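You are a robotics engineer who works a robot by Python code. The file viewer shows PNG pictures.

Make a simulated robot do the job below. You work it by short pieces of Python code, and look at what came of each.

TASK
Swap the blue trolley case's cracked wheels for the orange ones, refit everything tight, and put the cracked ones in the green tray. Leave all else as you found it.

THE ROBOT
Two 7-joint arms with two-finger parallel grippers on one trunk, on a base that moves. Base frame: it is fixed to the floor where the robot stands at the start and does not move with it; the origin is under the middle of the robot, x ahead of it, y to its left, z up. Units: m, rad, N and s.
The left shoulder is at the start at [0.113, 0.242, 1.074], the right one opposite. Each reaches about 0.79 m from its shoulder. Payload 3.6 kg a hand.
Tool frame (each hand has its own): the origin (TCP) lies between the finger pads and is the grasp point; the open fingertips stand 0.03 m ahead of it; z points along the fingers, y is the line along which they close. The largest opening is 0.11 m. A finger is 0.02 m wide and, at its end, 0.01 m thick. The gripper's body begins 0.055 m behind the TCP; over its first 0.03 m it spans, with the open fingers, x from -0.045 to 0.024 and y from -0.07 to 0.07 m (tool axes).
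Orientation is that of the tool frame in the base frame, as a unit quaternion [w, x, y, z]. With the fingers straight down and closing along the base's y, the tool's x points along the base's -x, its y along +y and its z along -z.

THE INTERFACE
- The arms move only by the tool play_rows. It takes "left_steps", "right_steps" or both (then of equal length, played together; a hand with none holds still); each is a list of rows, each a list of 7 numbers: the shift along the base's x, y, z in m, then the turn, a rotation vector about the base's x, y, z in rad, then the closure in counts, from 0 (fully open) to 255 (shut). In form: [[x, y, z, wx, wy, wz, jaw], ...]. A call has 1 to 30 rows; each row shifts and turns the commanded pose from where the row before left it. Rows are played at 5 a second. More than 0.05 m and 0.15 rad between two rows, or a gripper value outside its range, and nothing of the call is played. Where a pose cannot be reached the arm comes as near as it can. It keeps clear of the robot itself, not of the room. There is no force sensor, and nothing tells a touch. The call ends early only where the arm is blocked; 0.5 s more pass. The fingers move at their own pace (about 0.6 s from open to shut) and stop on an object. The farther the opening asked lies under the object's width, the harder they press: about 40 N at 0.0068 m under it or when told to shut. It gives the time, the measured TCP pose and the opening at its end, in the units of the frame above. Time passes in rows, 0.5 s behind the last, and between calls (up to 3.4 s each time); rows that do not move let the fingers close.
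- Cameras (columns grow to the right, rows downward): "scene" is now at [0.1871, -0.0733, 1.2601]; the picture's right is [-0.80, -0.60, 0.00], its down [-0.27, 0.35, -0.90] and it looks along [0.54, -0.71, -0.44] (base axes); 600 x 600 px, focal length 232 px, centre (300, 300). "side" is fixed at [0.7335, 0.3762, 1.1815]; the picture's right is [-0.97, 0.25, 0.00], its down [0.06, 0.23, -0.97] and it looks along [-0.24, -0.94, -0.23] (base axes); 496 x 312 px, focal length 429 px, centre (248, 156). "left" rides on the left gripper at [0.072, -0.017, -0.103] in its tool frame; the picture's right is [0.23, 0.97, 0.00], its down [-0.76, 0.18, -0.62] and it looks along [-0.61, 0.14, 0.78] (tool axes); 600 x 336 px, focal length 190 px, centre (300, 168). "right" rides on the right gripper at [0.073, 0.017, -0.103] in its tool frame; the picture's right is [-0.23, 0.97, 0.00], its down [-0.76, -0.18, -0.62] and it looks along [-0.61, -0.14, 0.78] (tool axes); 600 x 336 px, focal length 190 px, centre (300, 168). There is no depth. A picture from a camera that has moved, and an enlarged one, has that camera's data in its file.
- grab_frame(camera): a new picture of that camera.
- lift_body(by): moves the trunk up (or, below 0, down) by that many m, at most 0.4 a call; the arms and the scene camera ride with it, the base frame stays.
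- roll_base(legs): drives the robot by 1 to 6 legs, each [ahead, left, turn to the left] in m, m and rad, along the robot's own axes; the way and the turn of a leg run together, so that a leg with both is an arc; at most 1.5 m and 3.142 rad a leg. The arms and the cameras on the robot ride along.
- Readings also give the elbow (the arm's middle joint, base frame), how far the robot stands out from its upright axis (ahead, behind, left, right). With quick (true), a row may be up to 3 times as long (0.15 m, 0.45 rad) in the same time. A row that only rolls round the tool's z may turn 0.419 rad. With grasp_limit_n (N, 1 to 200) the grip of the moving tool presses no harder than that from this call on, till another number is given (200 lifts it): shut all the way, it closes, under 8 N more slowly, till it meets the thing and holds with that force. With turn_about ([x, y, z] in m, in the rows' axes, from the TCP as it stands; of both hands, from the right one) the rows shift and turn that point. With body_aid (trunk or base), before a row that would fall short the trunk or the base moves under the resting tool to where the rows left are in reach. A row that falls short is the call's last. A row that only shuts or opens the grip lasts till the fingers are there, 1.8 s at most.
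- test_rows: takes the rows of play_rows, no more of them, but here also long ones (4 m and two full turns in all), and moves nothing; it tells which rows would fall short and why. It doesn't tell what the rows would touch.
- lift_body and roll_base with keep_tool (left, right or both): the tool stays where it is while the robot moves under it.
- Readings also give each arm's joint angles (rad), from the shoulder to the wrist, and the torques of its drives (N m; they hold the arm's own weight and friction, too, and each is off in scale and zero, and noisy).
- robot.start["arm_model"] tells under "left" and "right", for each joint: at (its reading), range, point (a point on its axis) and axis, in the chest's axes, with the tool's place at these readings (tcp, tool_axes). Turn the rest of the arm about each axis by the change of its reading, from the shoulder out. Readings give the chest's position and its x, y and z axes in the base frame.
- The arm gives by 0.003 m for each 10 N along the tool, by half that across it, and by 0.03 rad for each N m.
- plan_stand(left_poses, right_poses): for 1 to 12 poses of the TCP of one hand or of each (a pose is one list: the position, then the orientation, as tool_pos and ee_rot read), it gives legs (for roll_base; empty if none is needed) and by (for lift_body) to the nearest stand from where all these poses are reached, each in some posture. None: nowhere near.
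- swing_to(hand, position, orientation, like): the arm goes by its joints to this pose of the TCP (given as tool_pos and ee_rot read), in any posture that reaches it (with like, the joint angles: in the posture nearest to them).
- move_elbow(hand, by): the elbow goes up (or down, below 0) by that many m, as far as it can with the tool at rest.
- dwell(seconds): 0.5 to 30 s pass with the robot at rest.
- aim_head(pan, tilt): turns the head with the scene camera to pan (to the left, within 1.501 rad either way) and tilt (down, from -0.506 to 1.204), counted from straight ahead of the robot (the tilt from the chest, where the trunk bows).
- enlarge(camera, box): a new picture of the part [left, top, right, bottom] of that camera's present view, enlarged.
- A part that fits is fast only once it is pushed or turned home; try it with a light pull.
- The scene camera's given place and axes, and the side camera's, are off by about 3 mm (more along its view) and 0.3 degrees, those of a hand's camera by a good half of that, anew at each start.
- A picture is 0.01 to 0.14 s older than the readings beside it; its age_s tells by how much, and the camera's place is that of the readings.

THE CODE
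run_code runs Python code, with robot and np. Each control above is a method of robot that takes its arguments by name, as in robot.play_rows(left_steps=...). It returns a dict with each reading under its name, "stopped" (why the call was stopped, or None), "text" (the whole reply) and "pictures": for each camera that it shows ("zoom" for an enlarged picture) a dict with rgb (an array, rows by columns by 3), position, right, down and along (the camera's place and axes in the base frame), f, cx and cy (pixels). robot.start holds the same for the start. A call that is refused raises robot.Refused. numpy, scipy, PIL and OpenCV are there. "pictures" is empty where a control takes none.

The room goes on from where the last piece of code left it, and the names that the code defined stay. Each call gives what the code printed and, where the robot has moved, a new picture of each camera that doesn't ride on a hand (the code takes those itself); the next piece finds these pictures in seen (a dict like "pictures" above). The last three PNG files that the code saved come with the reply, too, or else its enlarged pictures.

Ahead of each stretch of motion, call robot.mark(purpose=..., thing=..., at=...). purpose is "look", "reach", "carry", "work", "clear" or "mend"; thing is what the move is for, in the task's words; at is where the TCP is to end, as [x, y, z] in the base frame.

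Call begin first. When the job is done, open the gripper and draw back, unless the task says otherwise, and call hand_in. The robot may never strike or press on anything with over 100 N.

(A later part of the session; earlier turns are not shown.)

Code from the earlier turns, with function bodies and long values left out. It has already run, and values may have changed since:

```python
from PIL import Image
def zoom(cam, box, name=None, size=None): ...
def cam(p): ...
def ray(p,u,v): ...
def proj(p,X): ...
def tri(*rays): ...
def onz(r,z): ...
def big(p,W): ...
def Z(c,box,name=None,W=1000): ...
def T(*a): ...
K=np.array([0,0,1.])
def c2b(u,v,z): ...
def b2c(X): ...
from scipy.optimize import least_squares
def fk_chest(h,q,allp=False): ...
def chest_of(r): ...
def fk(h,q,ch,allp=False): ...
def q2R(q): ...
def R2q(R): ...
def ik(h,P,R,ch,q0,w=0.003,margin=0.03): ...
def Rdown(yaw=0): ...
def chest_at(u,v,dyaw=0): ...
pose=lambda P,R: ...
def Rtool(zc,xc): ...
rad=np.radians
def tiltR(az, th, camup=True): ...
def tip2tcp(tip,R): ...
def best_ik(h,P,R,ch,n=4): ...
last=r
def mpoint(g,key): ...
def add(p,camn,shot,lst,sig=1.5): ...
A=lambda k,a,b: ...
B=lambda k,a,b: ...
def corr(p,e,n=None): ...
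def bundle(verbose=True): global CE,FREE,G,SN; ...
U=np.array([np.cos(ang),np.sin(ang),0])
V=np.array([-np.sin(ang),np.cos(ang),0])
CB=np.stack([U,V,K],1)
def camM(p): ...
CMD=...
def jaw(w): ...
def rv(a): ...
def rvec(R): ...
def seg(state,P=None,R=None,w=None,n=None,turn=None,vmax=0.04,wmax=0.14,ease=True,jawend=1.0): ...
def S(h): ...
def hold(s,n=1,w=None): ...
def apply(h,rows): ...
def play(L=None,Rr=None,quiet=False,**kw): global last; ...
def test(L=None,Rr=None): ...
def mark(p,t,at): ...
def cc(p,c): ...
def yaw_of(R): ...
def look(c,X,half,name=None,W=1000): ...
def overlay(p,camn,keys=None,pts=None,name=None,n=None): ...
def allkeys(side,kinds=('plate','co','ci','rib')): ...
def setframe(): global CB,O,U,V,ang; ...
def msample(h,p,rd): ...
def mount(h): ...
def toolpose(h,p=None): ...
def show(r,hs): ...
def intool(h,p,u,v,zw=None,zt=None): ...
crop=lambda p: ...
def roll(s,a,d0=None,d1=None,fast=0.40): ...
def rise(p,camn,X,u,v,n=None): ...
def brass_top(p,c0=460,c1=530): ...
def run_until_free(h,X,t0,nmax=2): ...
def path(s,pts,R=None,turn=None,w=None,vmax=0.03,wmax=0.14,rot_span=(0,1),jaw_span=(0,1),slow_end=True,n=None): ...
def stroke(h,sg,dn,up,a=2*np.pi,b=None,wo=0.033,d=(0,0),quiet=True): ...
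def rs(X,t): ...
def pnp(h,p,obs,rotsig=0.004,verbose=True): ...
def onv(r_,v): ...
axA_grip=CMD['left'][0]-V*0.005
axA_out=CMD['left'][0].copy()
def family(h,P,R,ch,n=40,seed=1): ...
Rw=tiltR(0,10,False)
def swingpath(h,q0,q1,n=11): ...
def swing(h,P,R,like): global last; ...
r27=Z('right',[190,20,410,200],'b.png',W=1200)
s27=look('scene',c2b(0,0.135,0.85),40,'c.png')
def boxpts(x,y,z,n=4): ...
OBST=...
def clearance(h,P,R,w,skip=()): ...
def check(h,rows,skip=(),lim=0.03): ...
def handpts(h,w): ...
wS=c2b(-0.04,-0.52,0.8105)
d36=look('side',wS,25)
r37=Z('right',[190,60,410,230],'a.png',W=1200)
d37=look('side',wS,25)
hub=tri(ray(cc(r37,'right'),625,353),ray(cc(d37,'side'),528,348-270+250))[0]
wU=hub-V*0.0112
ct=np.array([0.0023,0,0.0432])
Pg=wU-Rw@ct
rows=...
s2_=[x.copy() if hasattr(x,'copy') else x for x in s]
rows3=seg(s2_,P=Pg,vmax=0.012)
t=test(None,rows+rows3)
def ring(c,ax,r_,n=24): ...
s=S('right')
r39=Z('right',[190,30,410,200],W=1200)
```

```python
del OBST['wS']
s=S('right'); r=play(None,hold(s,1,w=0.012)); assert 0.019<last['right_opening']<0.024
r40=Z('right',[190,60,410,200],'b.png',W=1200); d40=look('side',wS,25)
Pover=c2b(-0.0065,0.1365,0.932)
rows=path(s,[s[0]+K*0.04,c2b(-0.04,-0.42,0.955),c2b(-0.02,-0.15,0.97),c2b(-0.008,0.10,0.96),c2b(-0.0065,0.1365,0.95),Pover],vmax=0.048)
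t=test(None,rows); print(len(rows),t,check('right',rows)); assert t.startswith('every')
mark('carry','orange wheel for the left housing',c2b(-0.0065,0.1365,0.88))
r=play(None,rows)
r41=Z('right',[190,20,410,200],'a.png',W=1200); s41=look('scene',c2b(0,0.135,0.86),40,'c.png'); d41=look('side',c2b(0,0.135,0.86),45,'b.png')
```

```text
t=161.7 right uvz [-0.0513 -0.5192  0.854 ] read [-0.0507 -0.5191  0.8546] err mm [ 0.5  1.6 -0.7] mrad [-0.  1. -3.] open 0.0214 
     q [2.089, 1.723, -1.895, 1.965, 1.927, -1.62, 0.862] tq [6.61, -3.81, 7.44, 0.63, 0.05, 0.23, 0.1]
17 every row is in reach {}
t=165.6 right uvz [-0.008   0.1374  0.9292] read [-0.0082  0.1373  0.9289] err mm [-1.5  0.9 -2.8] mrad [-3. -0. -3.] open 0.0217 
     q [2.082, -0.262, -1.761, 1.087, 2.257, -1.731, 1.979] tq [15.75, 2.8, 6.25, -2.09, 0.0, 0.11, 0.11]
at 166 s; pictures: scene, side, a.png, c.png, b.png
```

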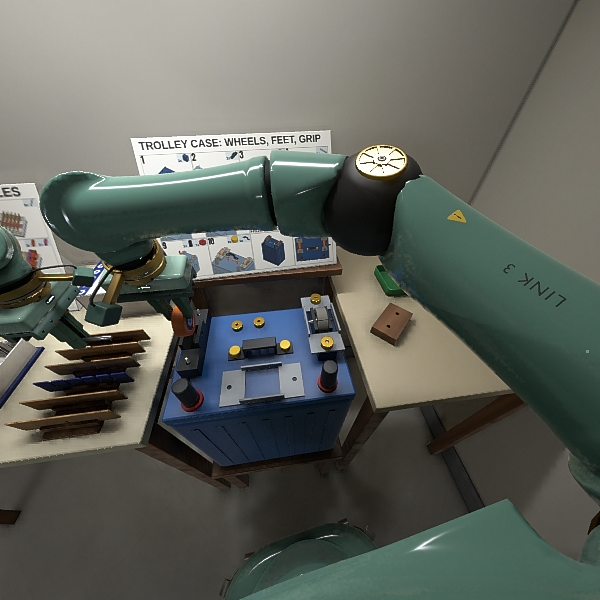

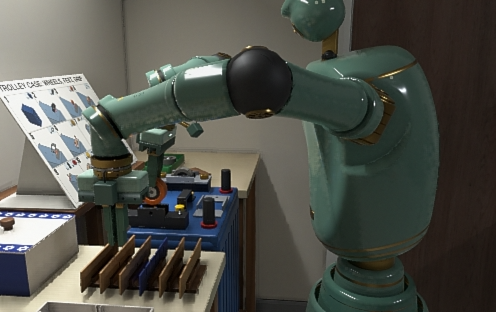

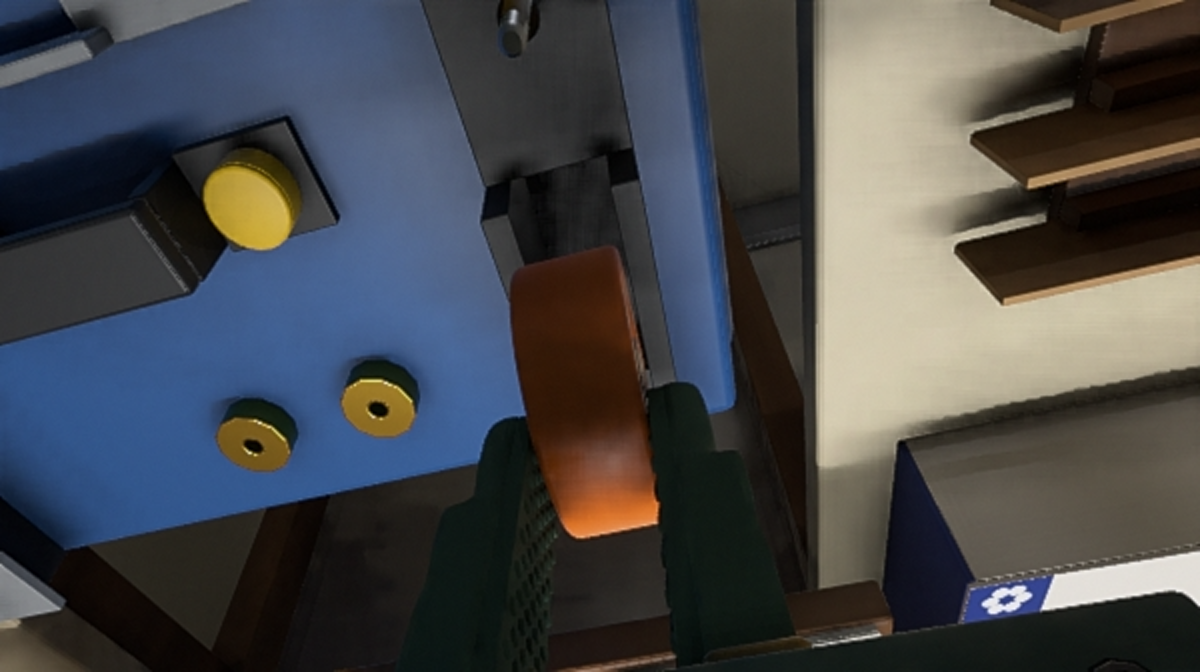

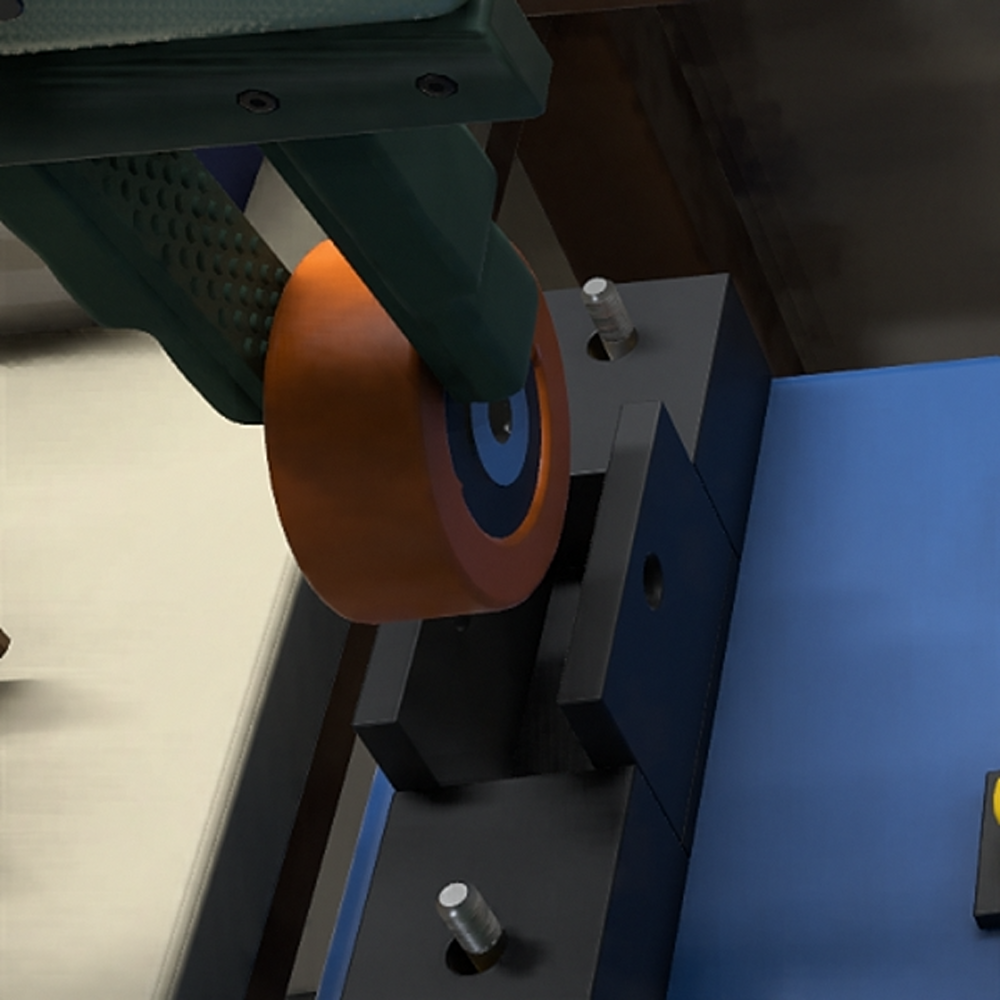

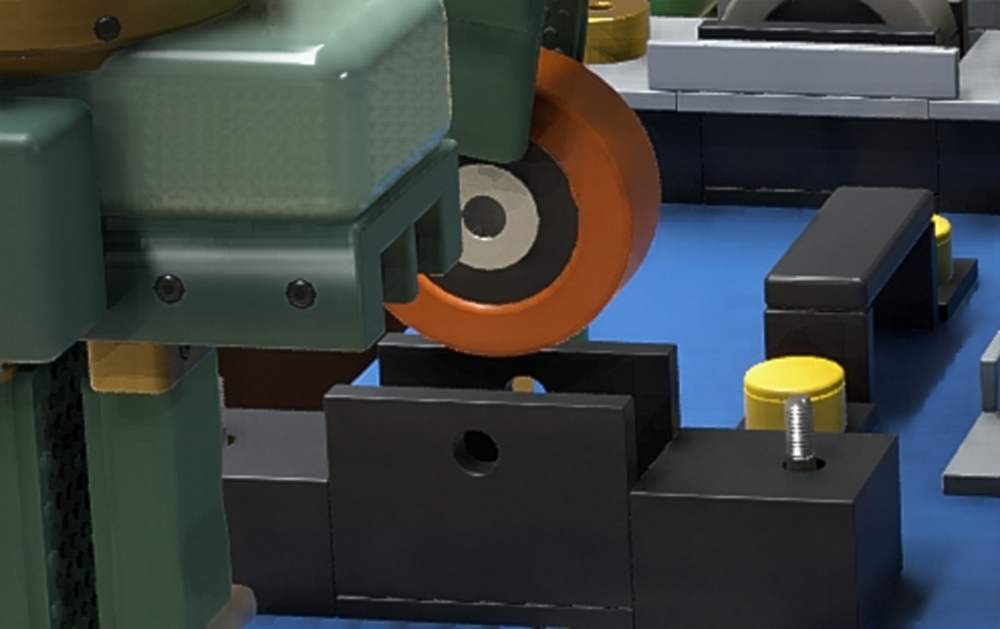

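```python
cs=cc(d41,'side'); sc=cc(s41,'scene')
print('hole',onv(ray(cs,476,452),0.1556),'wheel hub',onv(ray(cs,484,216),0.1485))
print('cheek corners',b2c(tri(ray(cs,324,394),ray(cc(s27,'scene'),0,0))[0]) if 0 else '', b2c(tri(ray(cs,624,405),ray(sc,355,727))[0]), b2c(onz(ray(sc,355,727),G['zk'])),b2c(onz(ray(sc,601,699),G['zk'])),b2c(onz(ray(sc,660,401),G['zk'])))
print('studs',b2c(onz(ray(sc,595,287),G['zs'])),b2c(onz(ray(sc,454,895),G['zs'])))
print('inner hub face',b2c(tri(ray(sc,499,420),(lambda o,d:(o-V*0.022,d))(*ray(cs,484,216)))[0]))
for nm,p,c1_,c2_ in[('r27',r27,(479,209),(637,168)),('r41',r41,(482,222),(638,179))]:
    pc=cc(p,'right'); P,R=toolpose('right',p); m=(onz(ray(pc,*c1_),G['zk'])+onz(ray(pc,*c2_),G['zk']))/2; print(nm,b2c(P),b2c(m),CB.T@(m-P))
```

```text
hole [-0.0014  0.1556  0.8379] wheel hub [-0.0032  0.1485  0.8851]
cheek corners  [-0.0319  0.1543  0.8485] [-0.0319  0.1544  0.8482] [-0.0317  0.1172  0.8482] [0.0294 0.1175 0.8482]
studs [0.0616 0.1349 0.8445] [-0.062   0.1348  0.8445]
inner hub face [-0.0033  0.1261  0.8847]
r27 [-0.0051  0.1383  0.9318] [-0.0312  0.1372  0.8482] [-0.026  -0.0011 -0.0836]
r41 [-0.008   0.1374  0.9292] [-0.0319  0.1362  0.8482] [-0.0239 -0.0012 -0.081 ]
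at 166 s; pictures: none, as the robot has not moved
```

```python
mark('work','orange wheel for the left housing',c2b(-0.006,0.136,0.882))
s=S('right'); rows=seg(s,P=s[0]+U*0.0019-V*0.0011-K*0.003,n=1)+seg(s,P=s[0]-K*0.027,vmax=0.006)
r=play(None,rows)
r42=Z('right',[190,40,410,200],'a.png',W=1200); s42=look('scene',c2b(0,0.135,0.85),35,'c.png'); d42=look('side',c2b(0,0.135,0.85),35,'b.png')
```

```text
t=167.2 right uvz [-0.0048  0.1348  0.9011] read [-0.0054  0.1352  0.9013] err mm [-0.2 -0.6 -0.9] mrad [-2.  0. -4.] open 0.0217 
     q [2.028, -0.255, -1.787, 1.098, 2.194, -1.682, 1.969] tq [16.22, 2.0, 6.28, -1.45, -0.07, 0.07, 0.17]
at 167 s; pictures: scene, side, a.png, c.png, b.png
```

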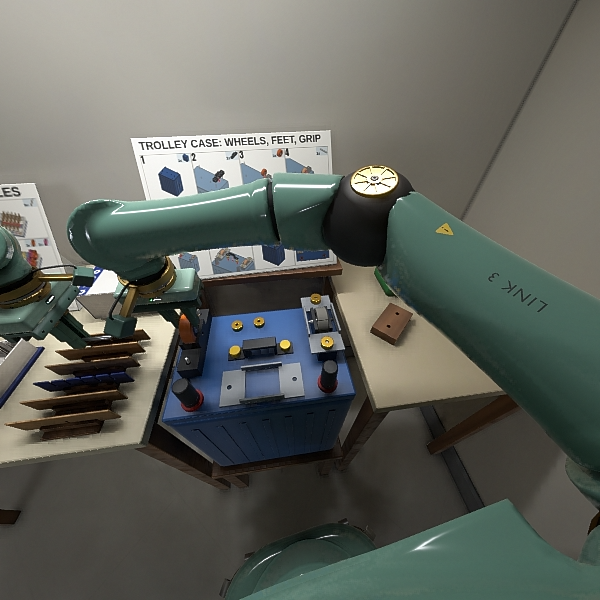

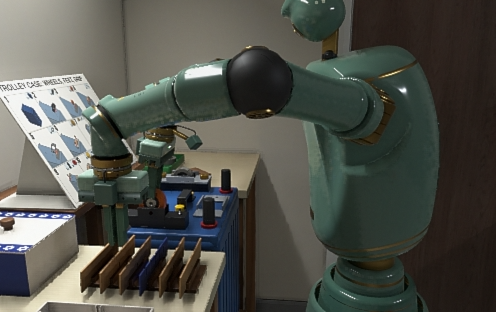

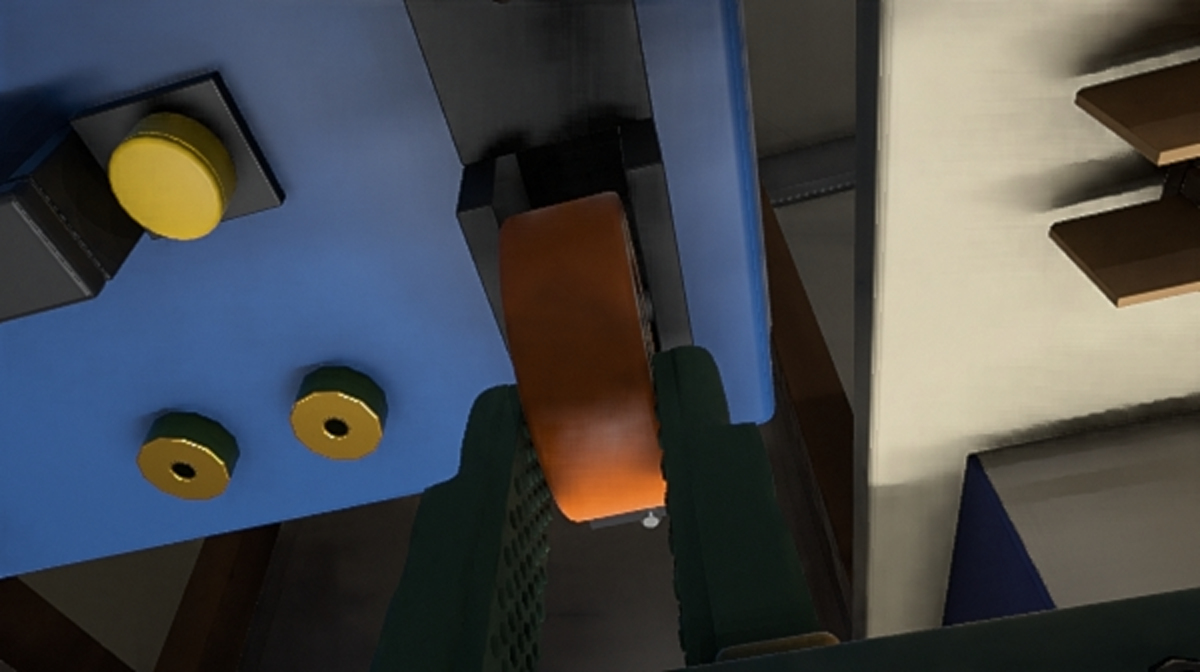

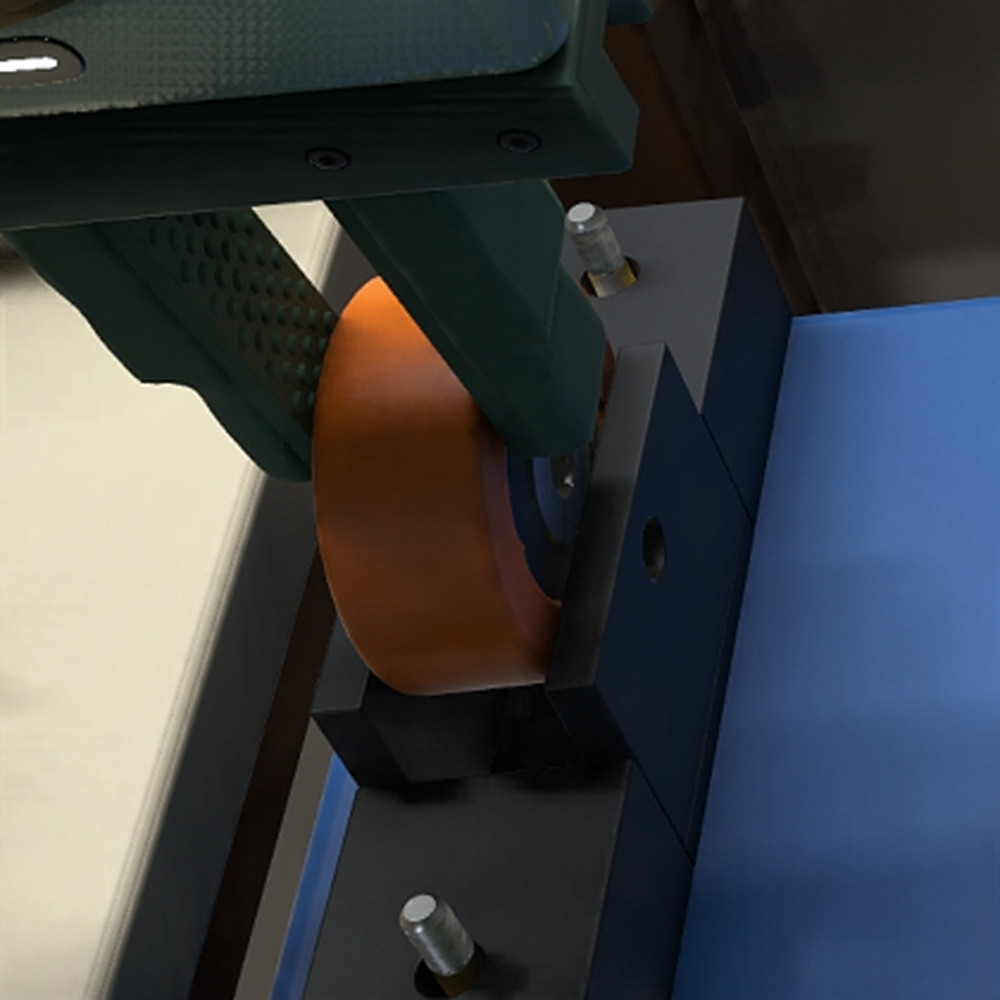

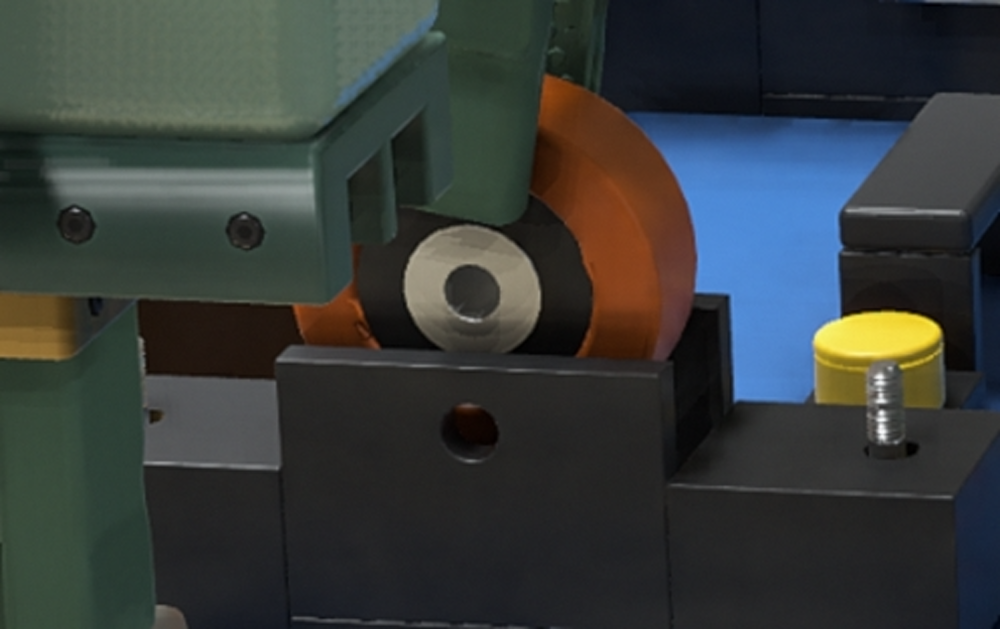

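```python
cs=cc(d42,'side'); a=onv(ray(cs,469,432),0.1545); b=onv(ray(cs,472,291),0.1465); print(a,b,a-b)
d=a-b
s=S('right'); rows=seg(s,P=s[0]+U*d[0]+K*(d[2]-0.0008),vmax=0.006)
r=play(None,rows)
r43=Z('right',[190,40,410,200],'a.png',W=1200); s43=look('scene',c2b(0,0.135,0.85),35,'c.png'); d43=look('side',c2b(0,0.15,0.84),20,'b.png')
```

```text
[-0.001   0.1545  0.8378] [0.0001 0.1465 0.8581] [-0.0011  0.008  -0.0203]
t=168.5 right uvz [-0.0073  0.1361  0.8806] read [-0.0063  0.1354  0.8806] err mm [-1.6  0.7 -0.4] mrad [-1.  1. -4.] open 0.0217 
     q [1.991, -0.258, -1.805, 1.103, 2.152, -1.649, 1.967] tq [16.13, 1.91, 6.12, -1.15, -0.1, 0.12, 0.16]
at 169 s; pictures: scene, side, a.png, c.png, b.png
```

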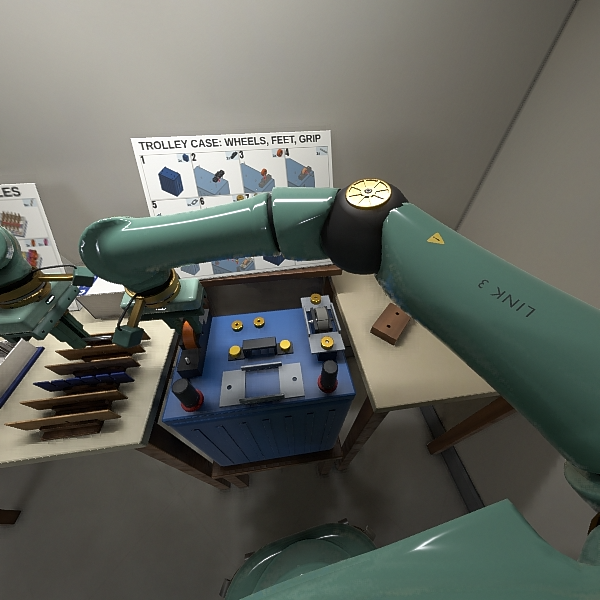

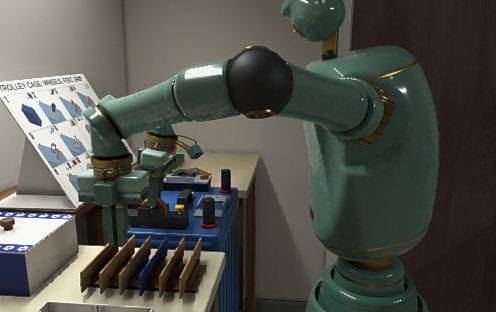

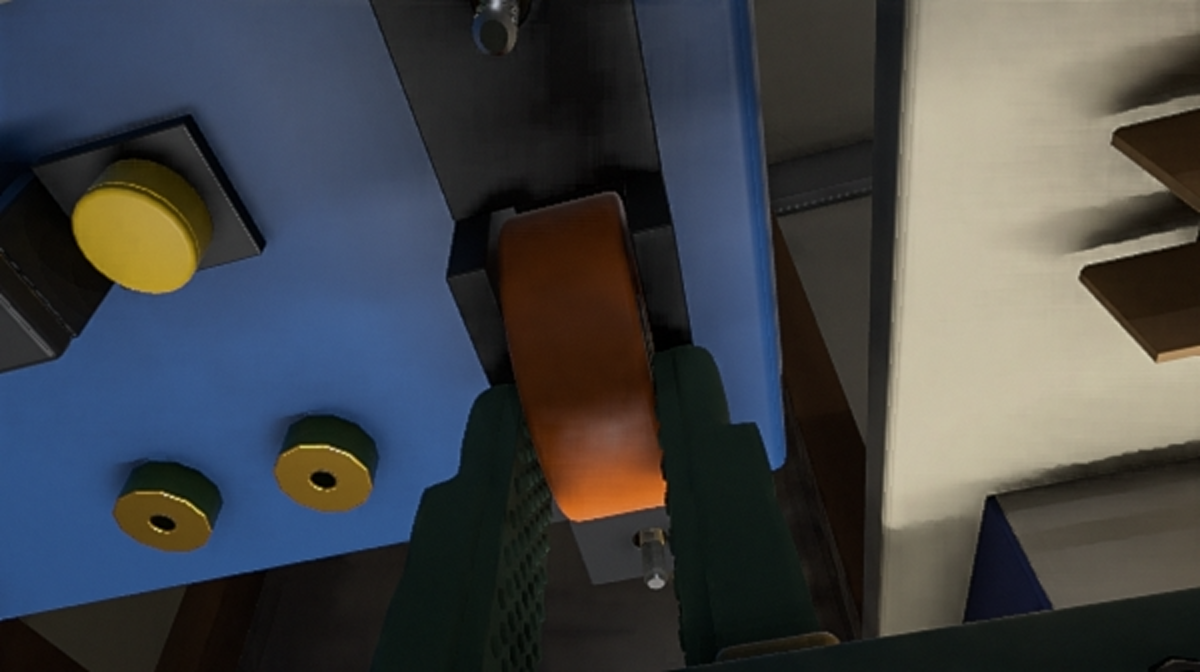

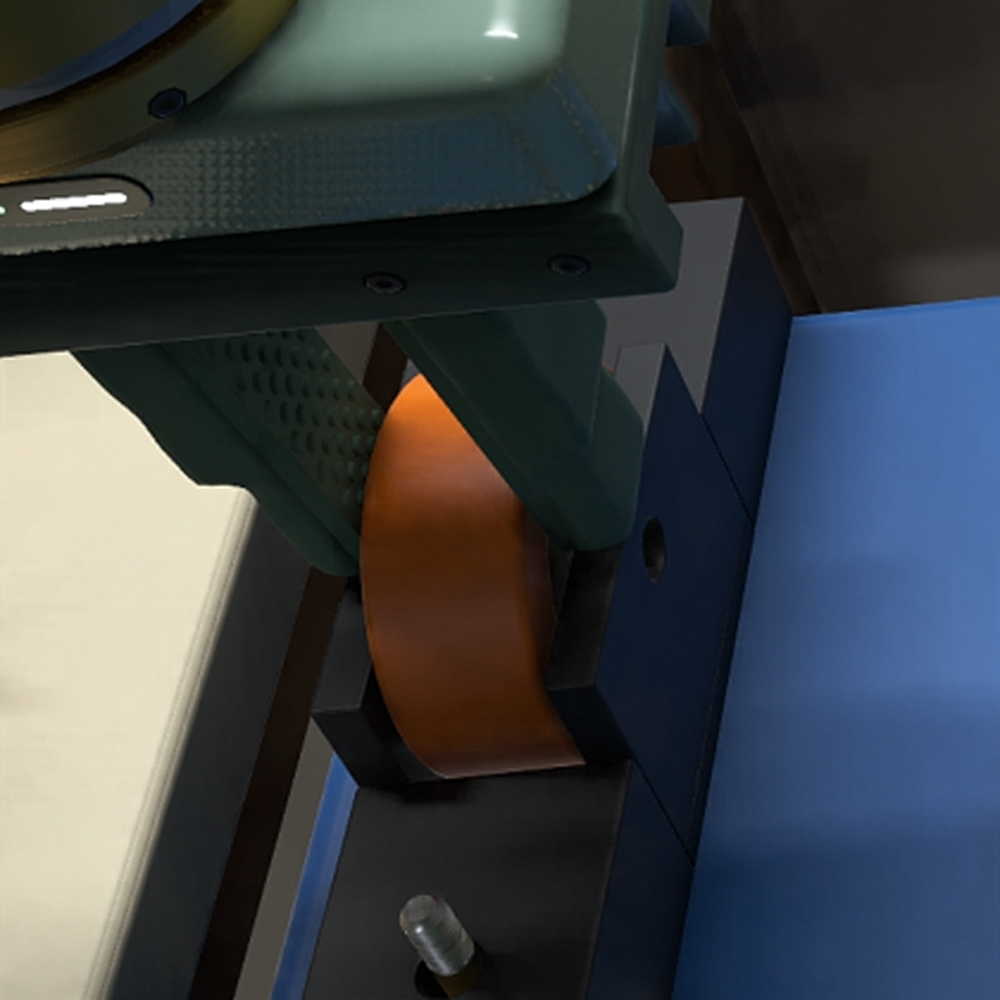

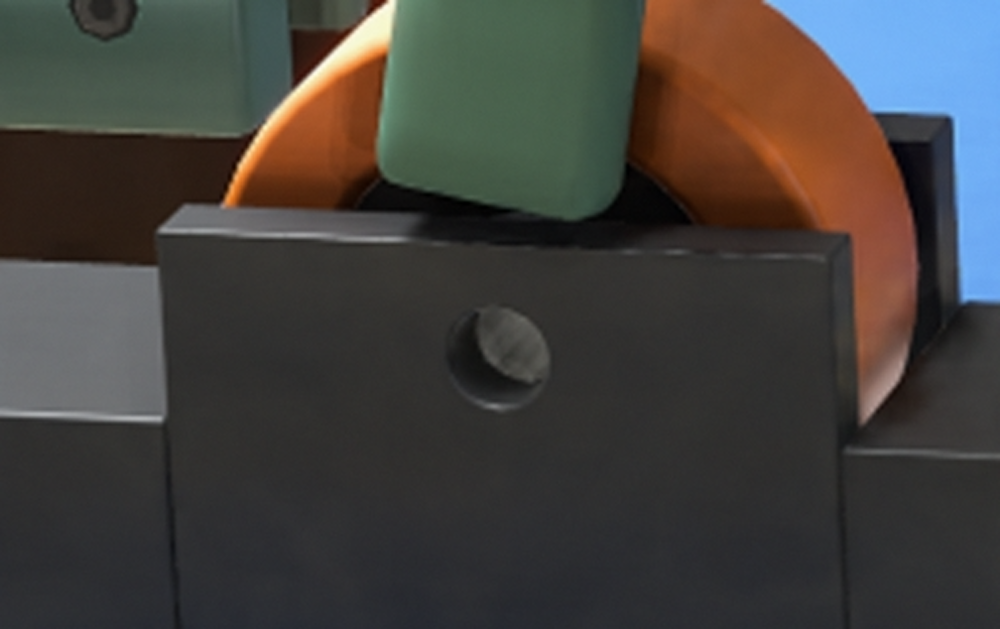

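```python
wF=c2b(0.2366,-0.6196,0.791); azF=-12; THF=43; RpF=tiltR(azF,THF,False); hF=U*np.cos(rad(azF))+V*np.sin(rad(azF))
tipF=wF+hF*0.005-K*0.0005; PpF=tipF-0.0287*RpF[:,2]; print(b2c(PpF),{k:round(float(v),3) for k,v in clearance('right',PpF,RpF,0.082).items() if v<0.04})
s=S('right'); rowsA=hold(s,1,w=0.036)+seg(s,P=s[0]+K*0.035,n=3,ease=False)
rowsB=path(s,[c2b(-0.005,0.09,0.95),c2b(0.03,-0.25,0.965),c2b(0.12,-0.52,0.94),PpF-0.07*RpF[:,2]],R=RpF,rot_span=(0.35,0.98),w=0.084,jaw_span=(0.4,0.8),vmax=0.048)
s2_=[x.copy() if hasattr(x,'copy') else x for x in s]; rows3=seg(s2_,P=PpF,vmax=0.02)
print(len(rowsA+rowsB),test(None,(rowsA+rowsB+rows3)[:30]),check('right',rowsA+rowsB+rows3))
sl=S('left'); Lback=hold(sl,8)+path(sl,[axA_out+V*0.03+K*0.002,axA_out+V*0.002],vmax=0.02)
print(test(Lback,rowsB))
```

```text
[ 0.2223 -0.6166  0.8115] {'rtable': 0.003, 'tray': 0.007}
23 every row is in reach {'hA': (0.003, 0), 'tray': (0.007, 27), 'rtable': (0.003, 27)}
every row is in reach
at 169 s; pictures: scene, side
```

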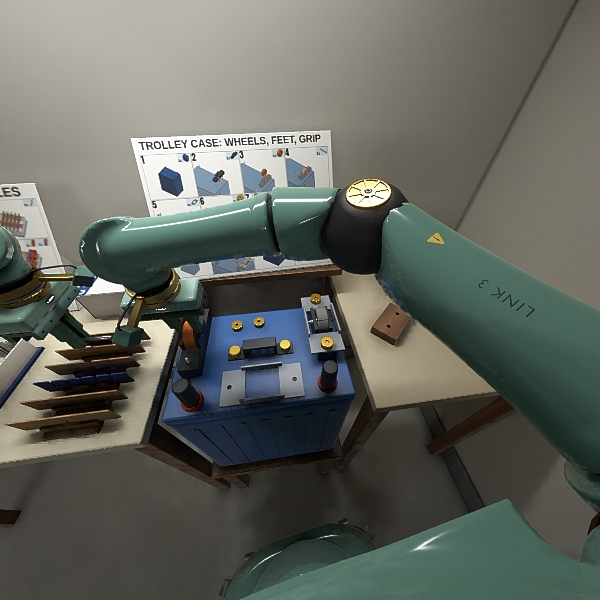

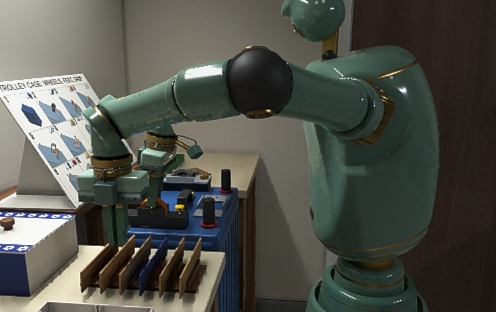

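```python
mark('clear','orange wheel for the left housing',CMD['right'][0]+K*0.035)
r=play(None,rowsA)
d44=look('side',c2b(0,0.15,0.84),20,'b.png'); s44=look('scene',c2b(0,0.135,0.85),35,'c.png')
```

```text
t=169.9 right uvz [-0.0076  0.1354  0.9135] read [-0.0084  0.1354  0.9137] err mm [-1.9 -0.  -2.5] mrad [ 1. -0. -4.] open 0.0364 
     q [2.051, -0.253, -1.77, 1.103, 2.218, -1.709, 1.981] tq [15.46, 1.71, 6.04, -2.09, 0.04, 0.02, 0.12]
at 170 s; pictures: scene, side, b.png, c.png
```

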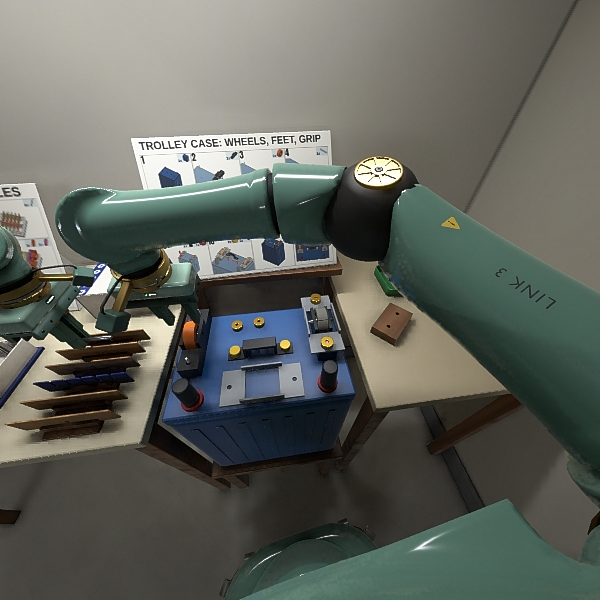

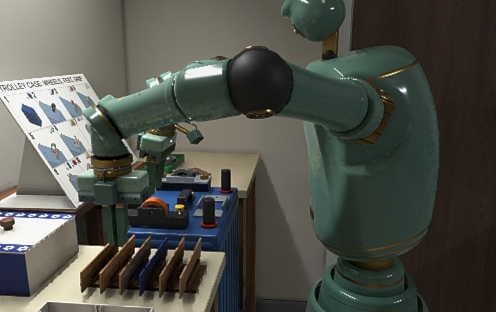

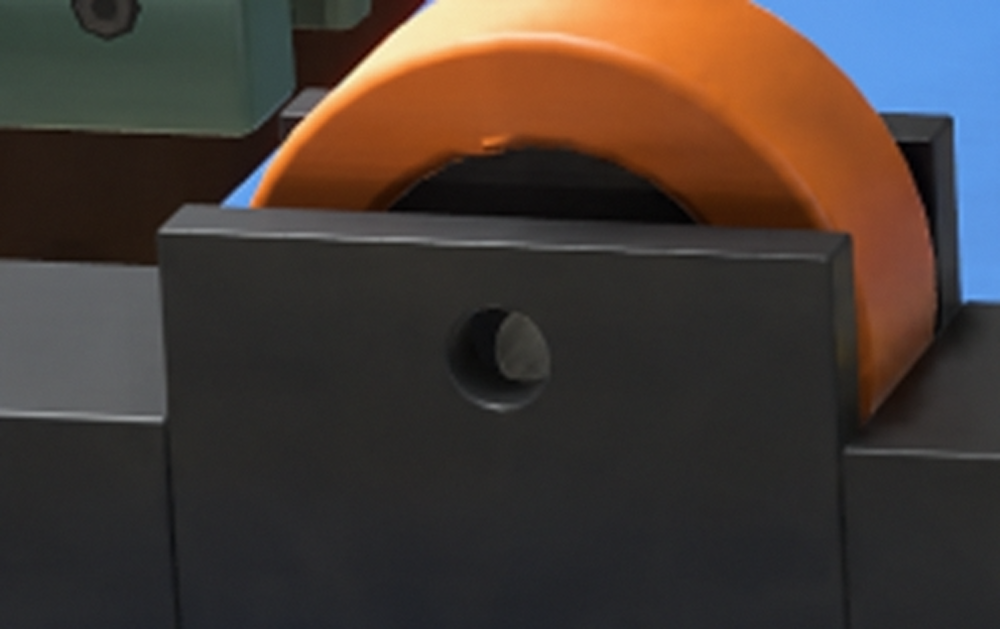

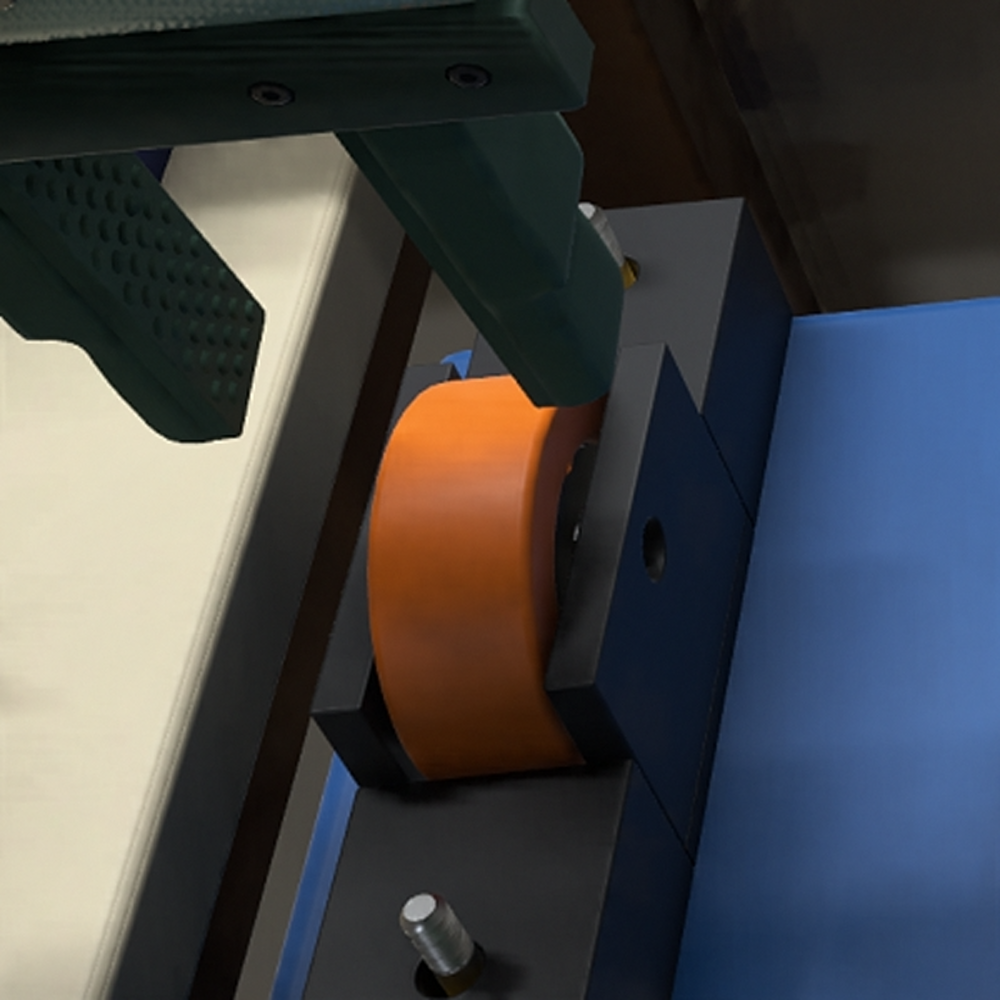

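```python
mark('carry','axle of the left wheel',axA_out)
r=play(Lback,rowsB)
l45=Z('left',[220,20,440,170],'a.png',W=1200)
s45=look('scene',c2b(0,0.165,0.84),25,'b.png'); d45=look('side',c2b(0,0.16,0.84),20,'c.png')
```

```text
t=174.9 left uvz [-0.0037  0.2217  0.8557] read [-0.0043  0.2205  0.8562] err mm [-2.2  0.   0. ] mrad [-0.  0. -0.] open 0.0066 
     q [2.194, 0.656, -2.166, 1.716, 2.211, -1.389, 2.775] tq [15.13, -0.7, 6.12, -2.29, 0.07, 0.03, -0.14]
t=174.9 right uvz [ 0.1754 -0.6059  0.8632] read [ 0.1756 -0.605   0.8635] err mm [-0.2  0.7  0.5] mrad [1. 5. 5.] open 0.0843 
     q [1.742, 1.279, -1.688, 1.196, 1.555, -0.759, 0.583] tq [12.26, 0.69, 7.37, -0.41, -0.05, 0.44, 0.2]
at 175 s; pictures: scene, side, a.png, b.png, c.png
```

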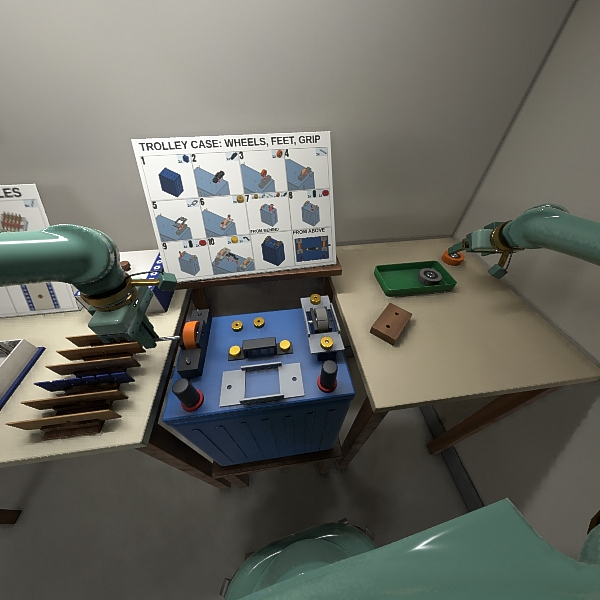

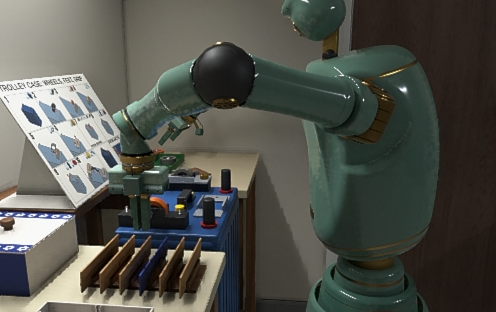

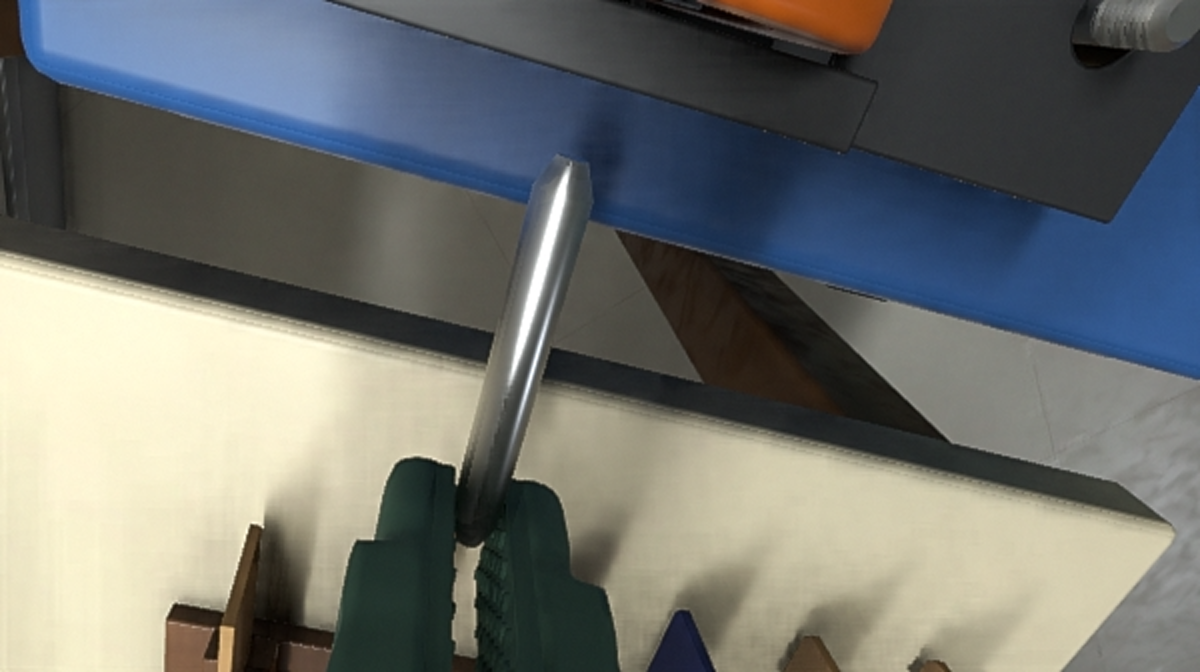

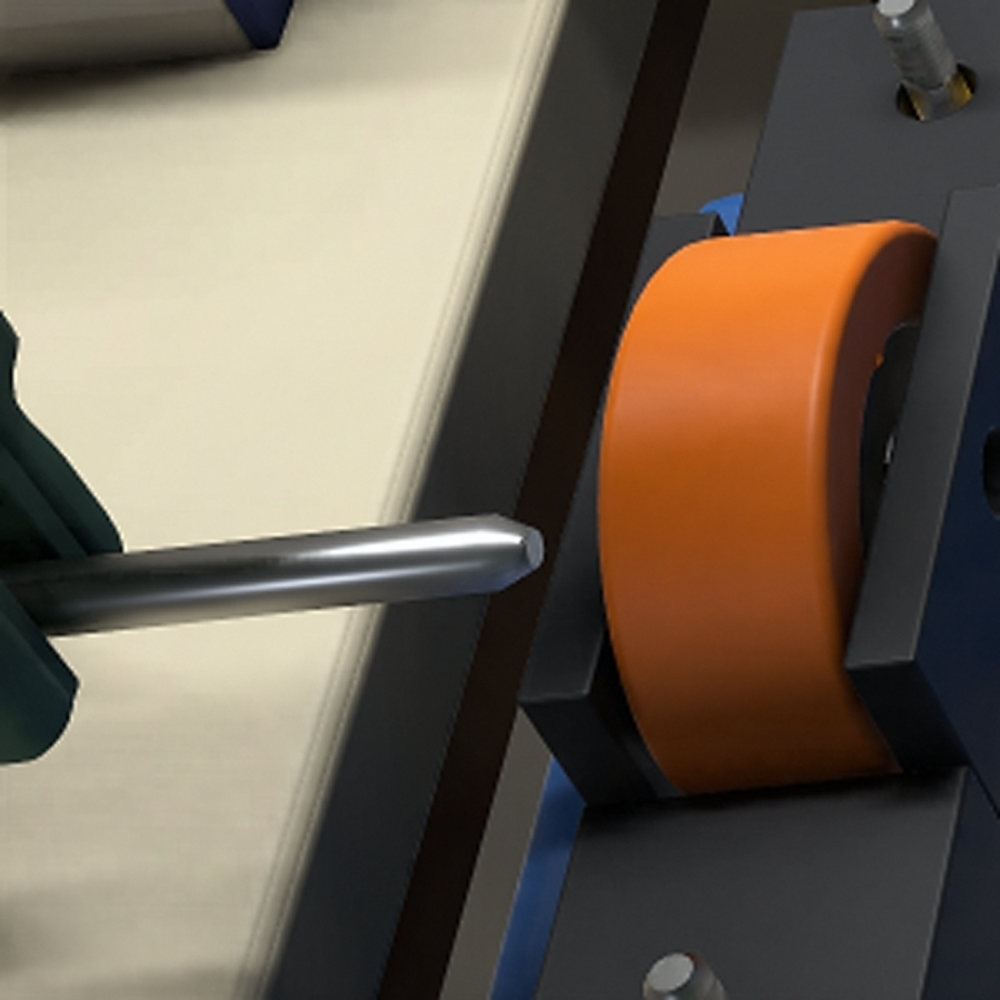

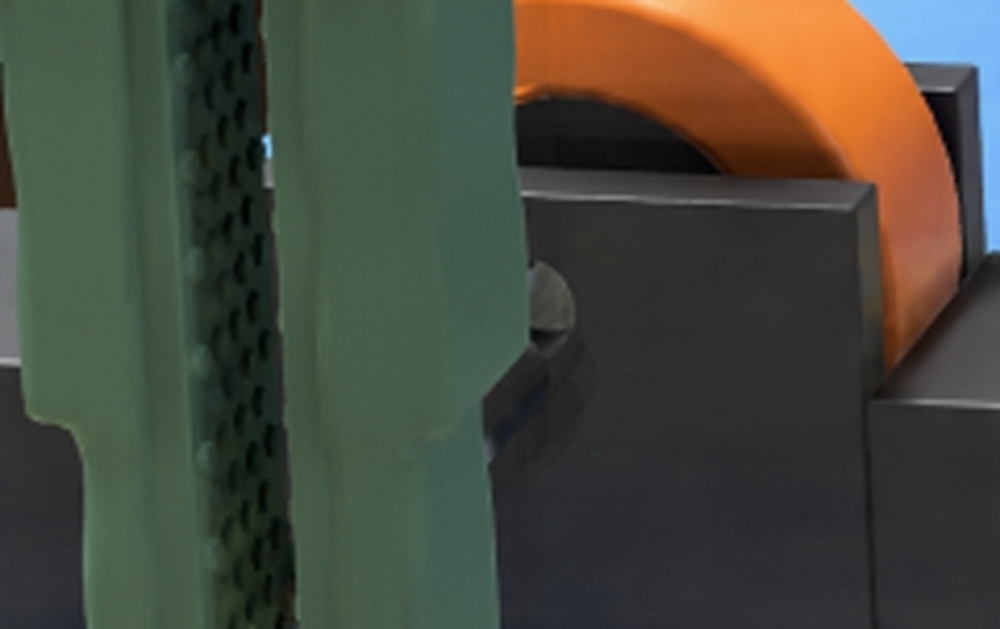

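```python
l45w=Z('left',[170,0,500,185],'a.png',W=1500)
print(l45w['rgb'].shape)
```

```text
(840, 1500, 3)
at 175 s; pictures: a.png
```

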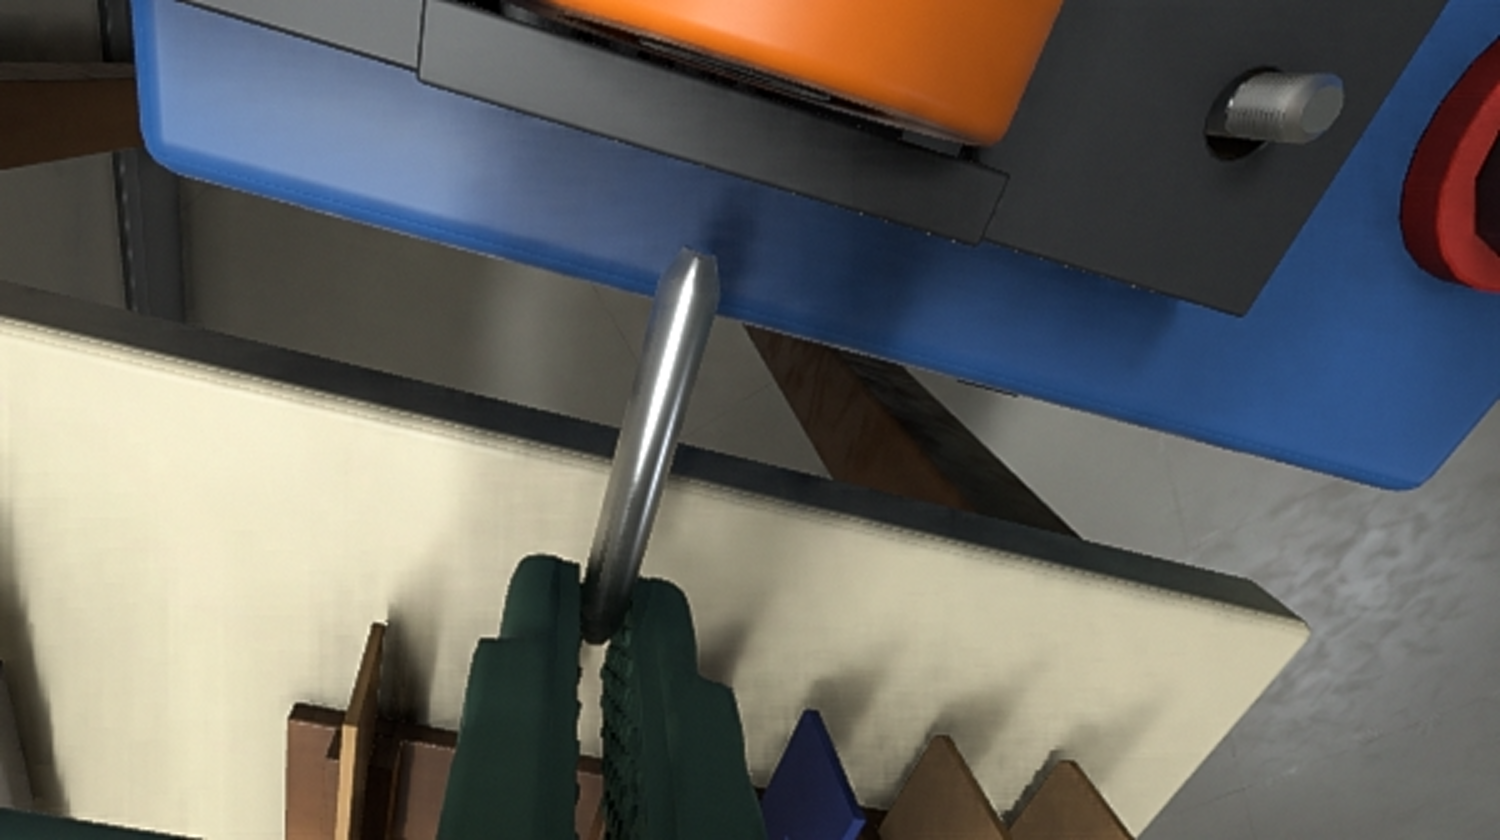

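```python
P,R,n=pnp('left',l45w,[(A('co',1,1),418,80),(A('co',-1,1),978,245),(A('ci',-1,1),1009,176),(A('ht',-1,1),1242,317)],rotsig=0.003)
def shiftcam(p,camn,obs):
    """camera as seen from the model: only a small shift and yaw are fitted"""
    X=np.array([mpoint(G,k) if isinstance(k,tuple) else k for k,_,_ in obs]); uv=np.array([[u,v] for _,u,v in obs],float)
    def f(n): return np.r_[(proj(corr(p,CE[camn],np.r_[n,0,0,0]),X)-uv).ravel()/1.5,n/np.array([.002,.002,.0005])]
    s=least_squares(f,np.zeros(3),x_scale=.001); print('shift',np.round(CB.T@s.x*1000,2),'rms',round(float(np.sqrt(np.mean(s.fun[:-3]**2)*2)*1.5),1)); return corr(p,CE[camn],np.r_[s.x,0,0,0])
sc=shiftcam(s45,'scene',[(A('co',-1,1),520,701),(A('ci',-1,1),589,695),(A('ci',-1,-1),845,670),(A('co',-1,-1),914,661),(A('co',1,1),654,217),(A('ci',1,1),714,214),(A('ci',1,-1),948,192)])
pc=corr(l45w,CE['left'],n)
tip,e=tri(ray(pc,700,253),ray(sc,534,548)); print('tip',b2c(tip),e,'tool frame',R.T@(tip-P))
mid,e=tri(ray(pc,615,570),ray(sc,100,592)); print('shank',b2c(mid),e)
```

```text
pnp tool [-0.0031  0.2198  0.8555] vs cmd mm [-1.6 -1.9 -0.2] mrad [-1.  3.  5.] rms px 1.9
shift [ 1.09 -0.05 -0.06] rms 2.3
tip [-0.0028  0.1625  0.8368] [0.1, 0.1] tool frame [ 0.0573 -0.0001  0.0188]
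shank [-0.0031  0.2051  0.8375] [0.1, 0.1]
at 175 s; pictures: none, as the robot has not moved
```

```python
mark('work','axle of the left wheel',axA_grip)
s=S('left'); rows=seg(s,P=s[0]+U*0.0022+K*0.0003-V*0.004,n=1)+seg(s,P=s[0]-V*0.0035,n=1)
r=play(rows)
l46=Z('left',[170,0,500,185],'a.png',W=1500); s46=look('scene',c2b(0,0.165,0.84),25,'b.png')
```

```text
t=175.6 left uvz [-0.0001  0.2134  0.8576] read [0.0006 0.2141 0.8567] err mm [-0.8 -0.8  1.6] mrad [-0. -1. -1.] open 0.0066 
     q [2.19, 0.634, -2.161, 1.698, 2.22, -1.389, 2.779] tq [14.94, -0.59, 6.22, -2.21, -0.02, 0.1, -0.1]
at 176 s; pictures: scene, side, a.png, b.png
```

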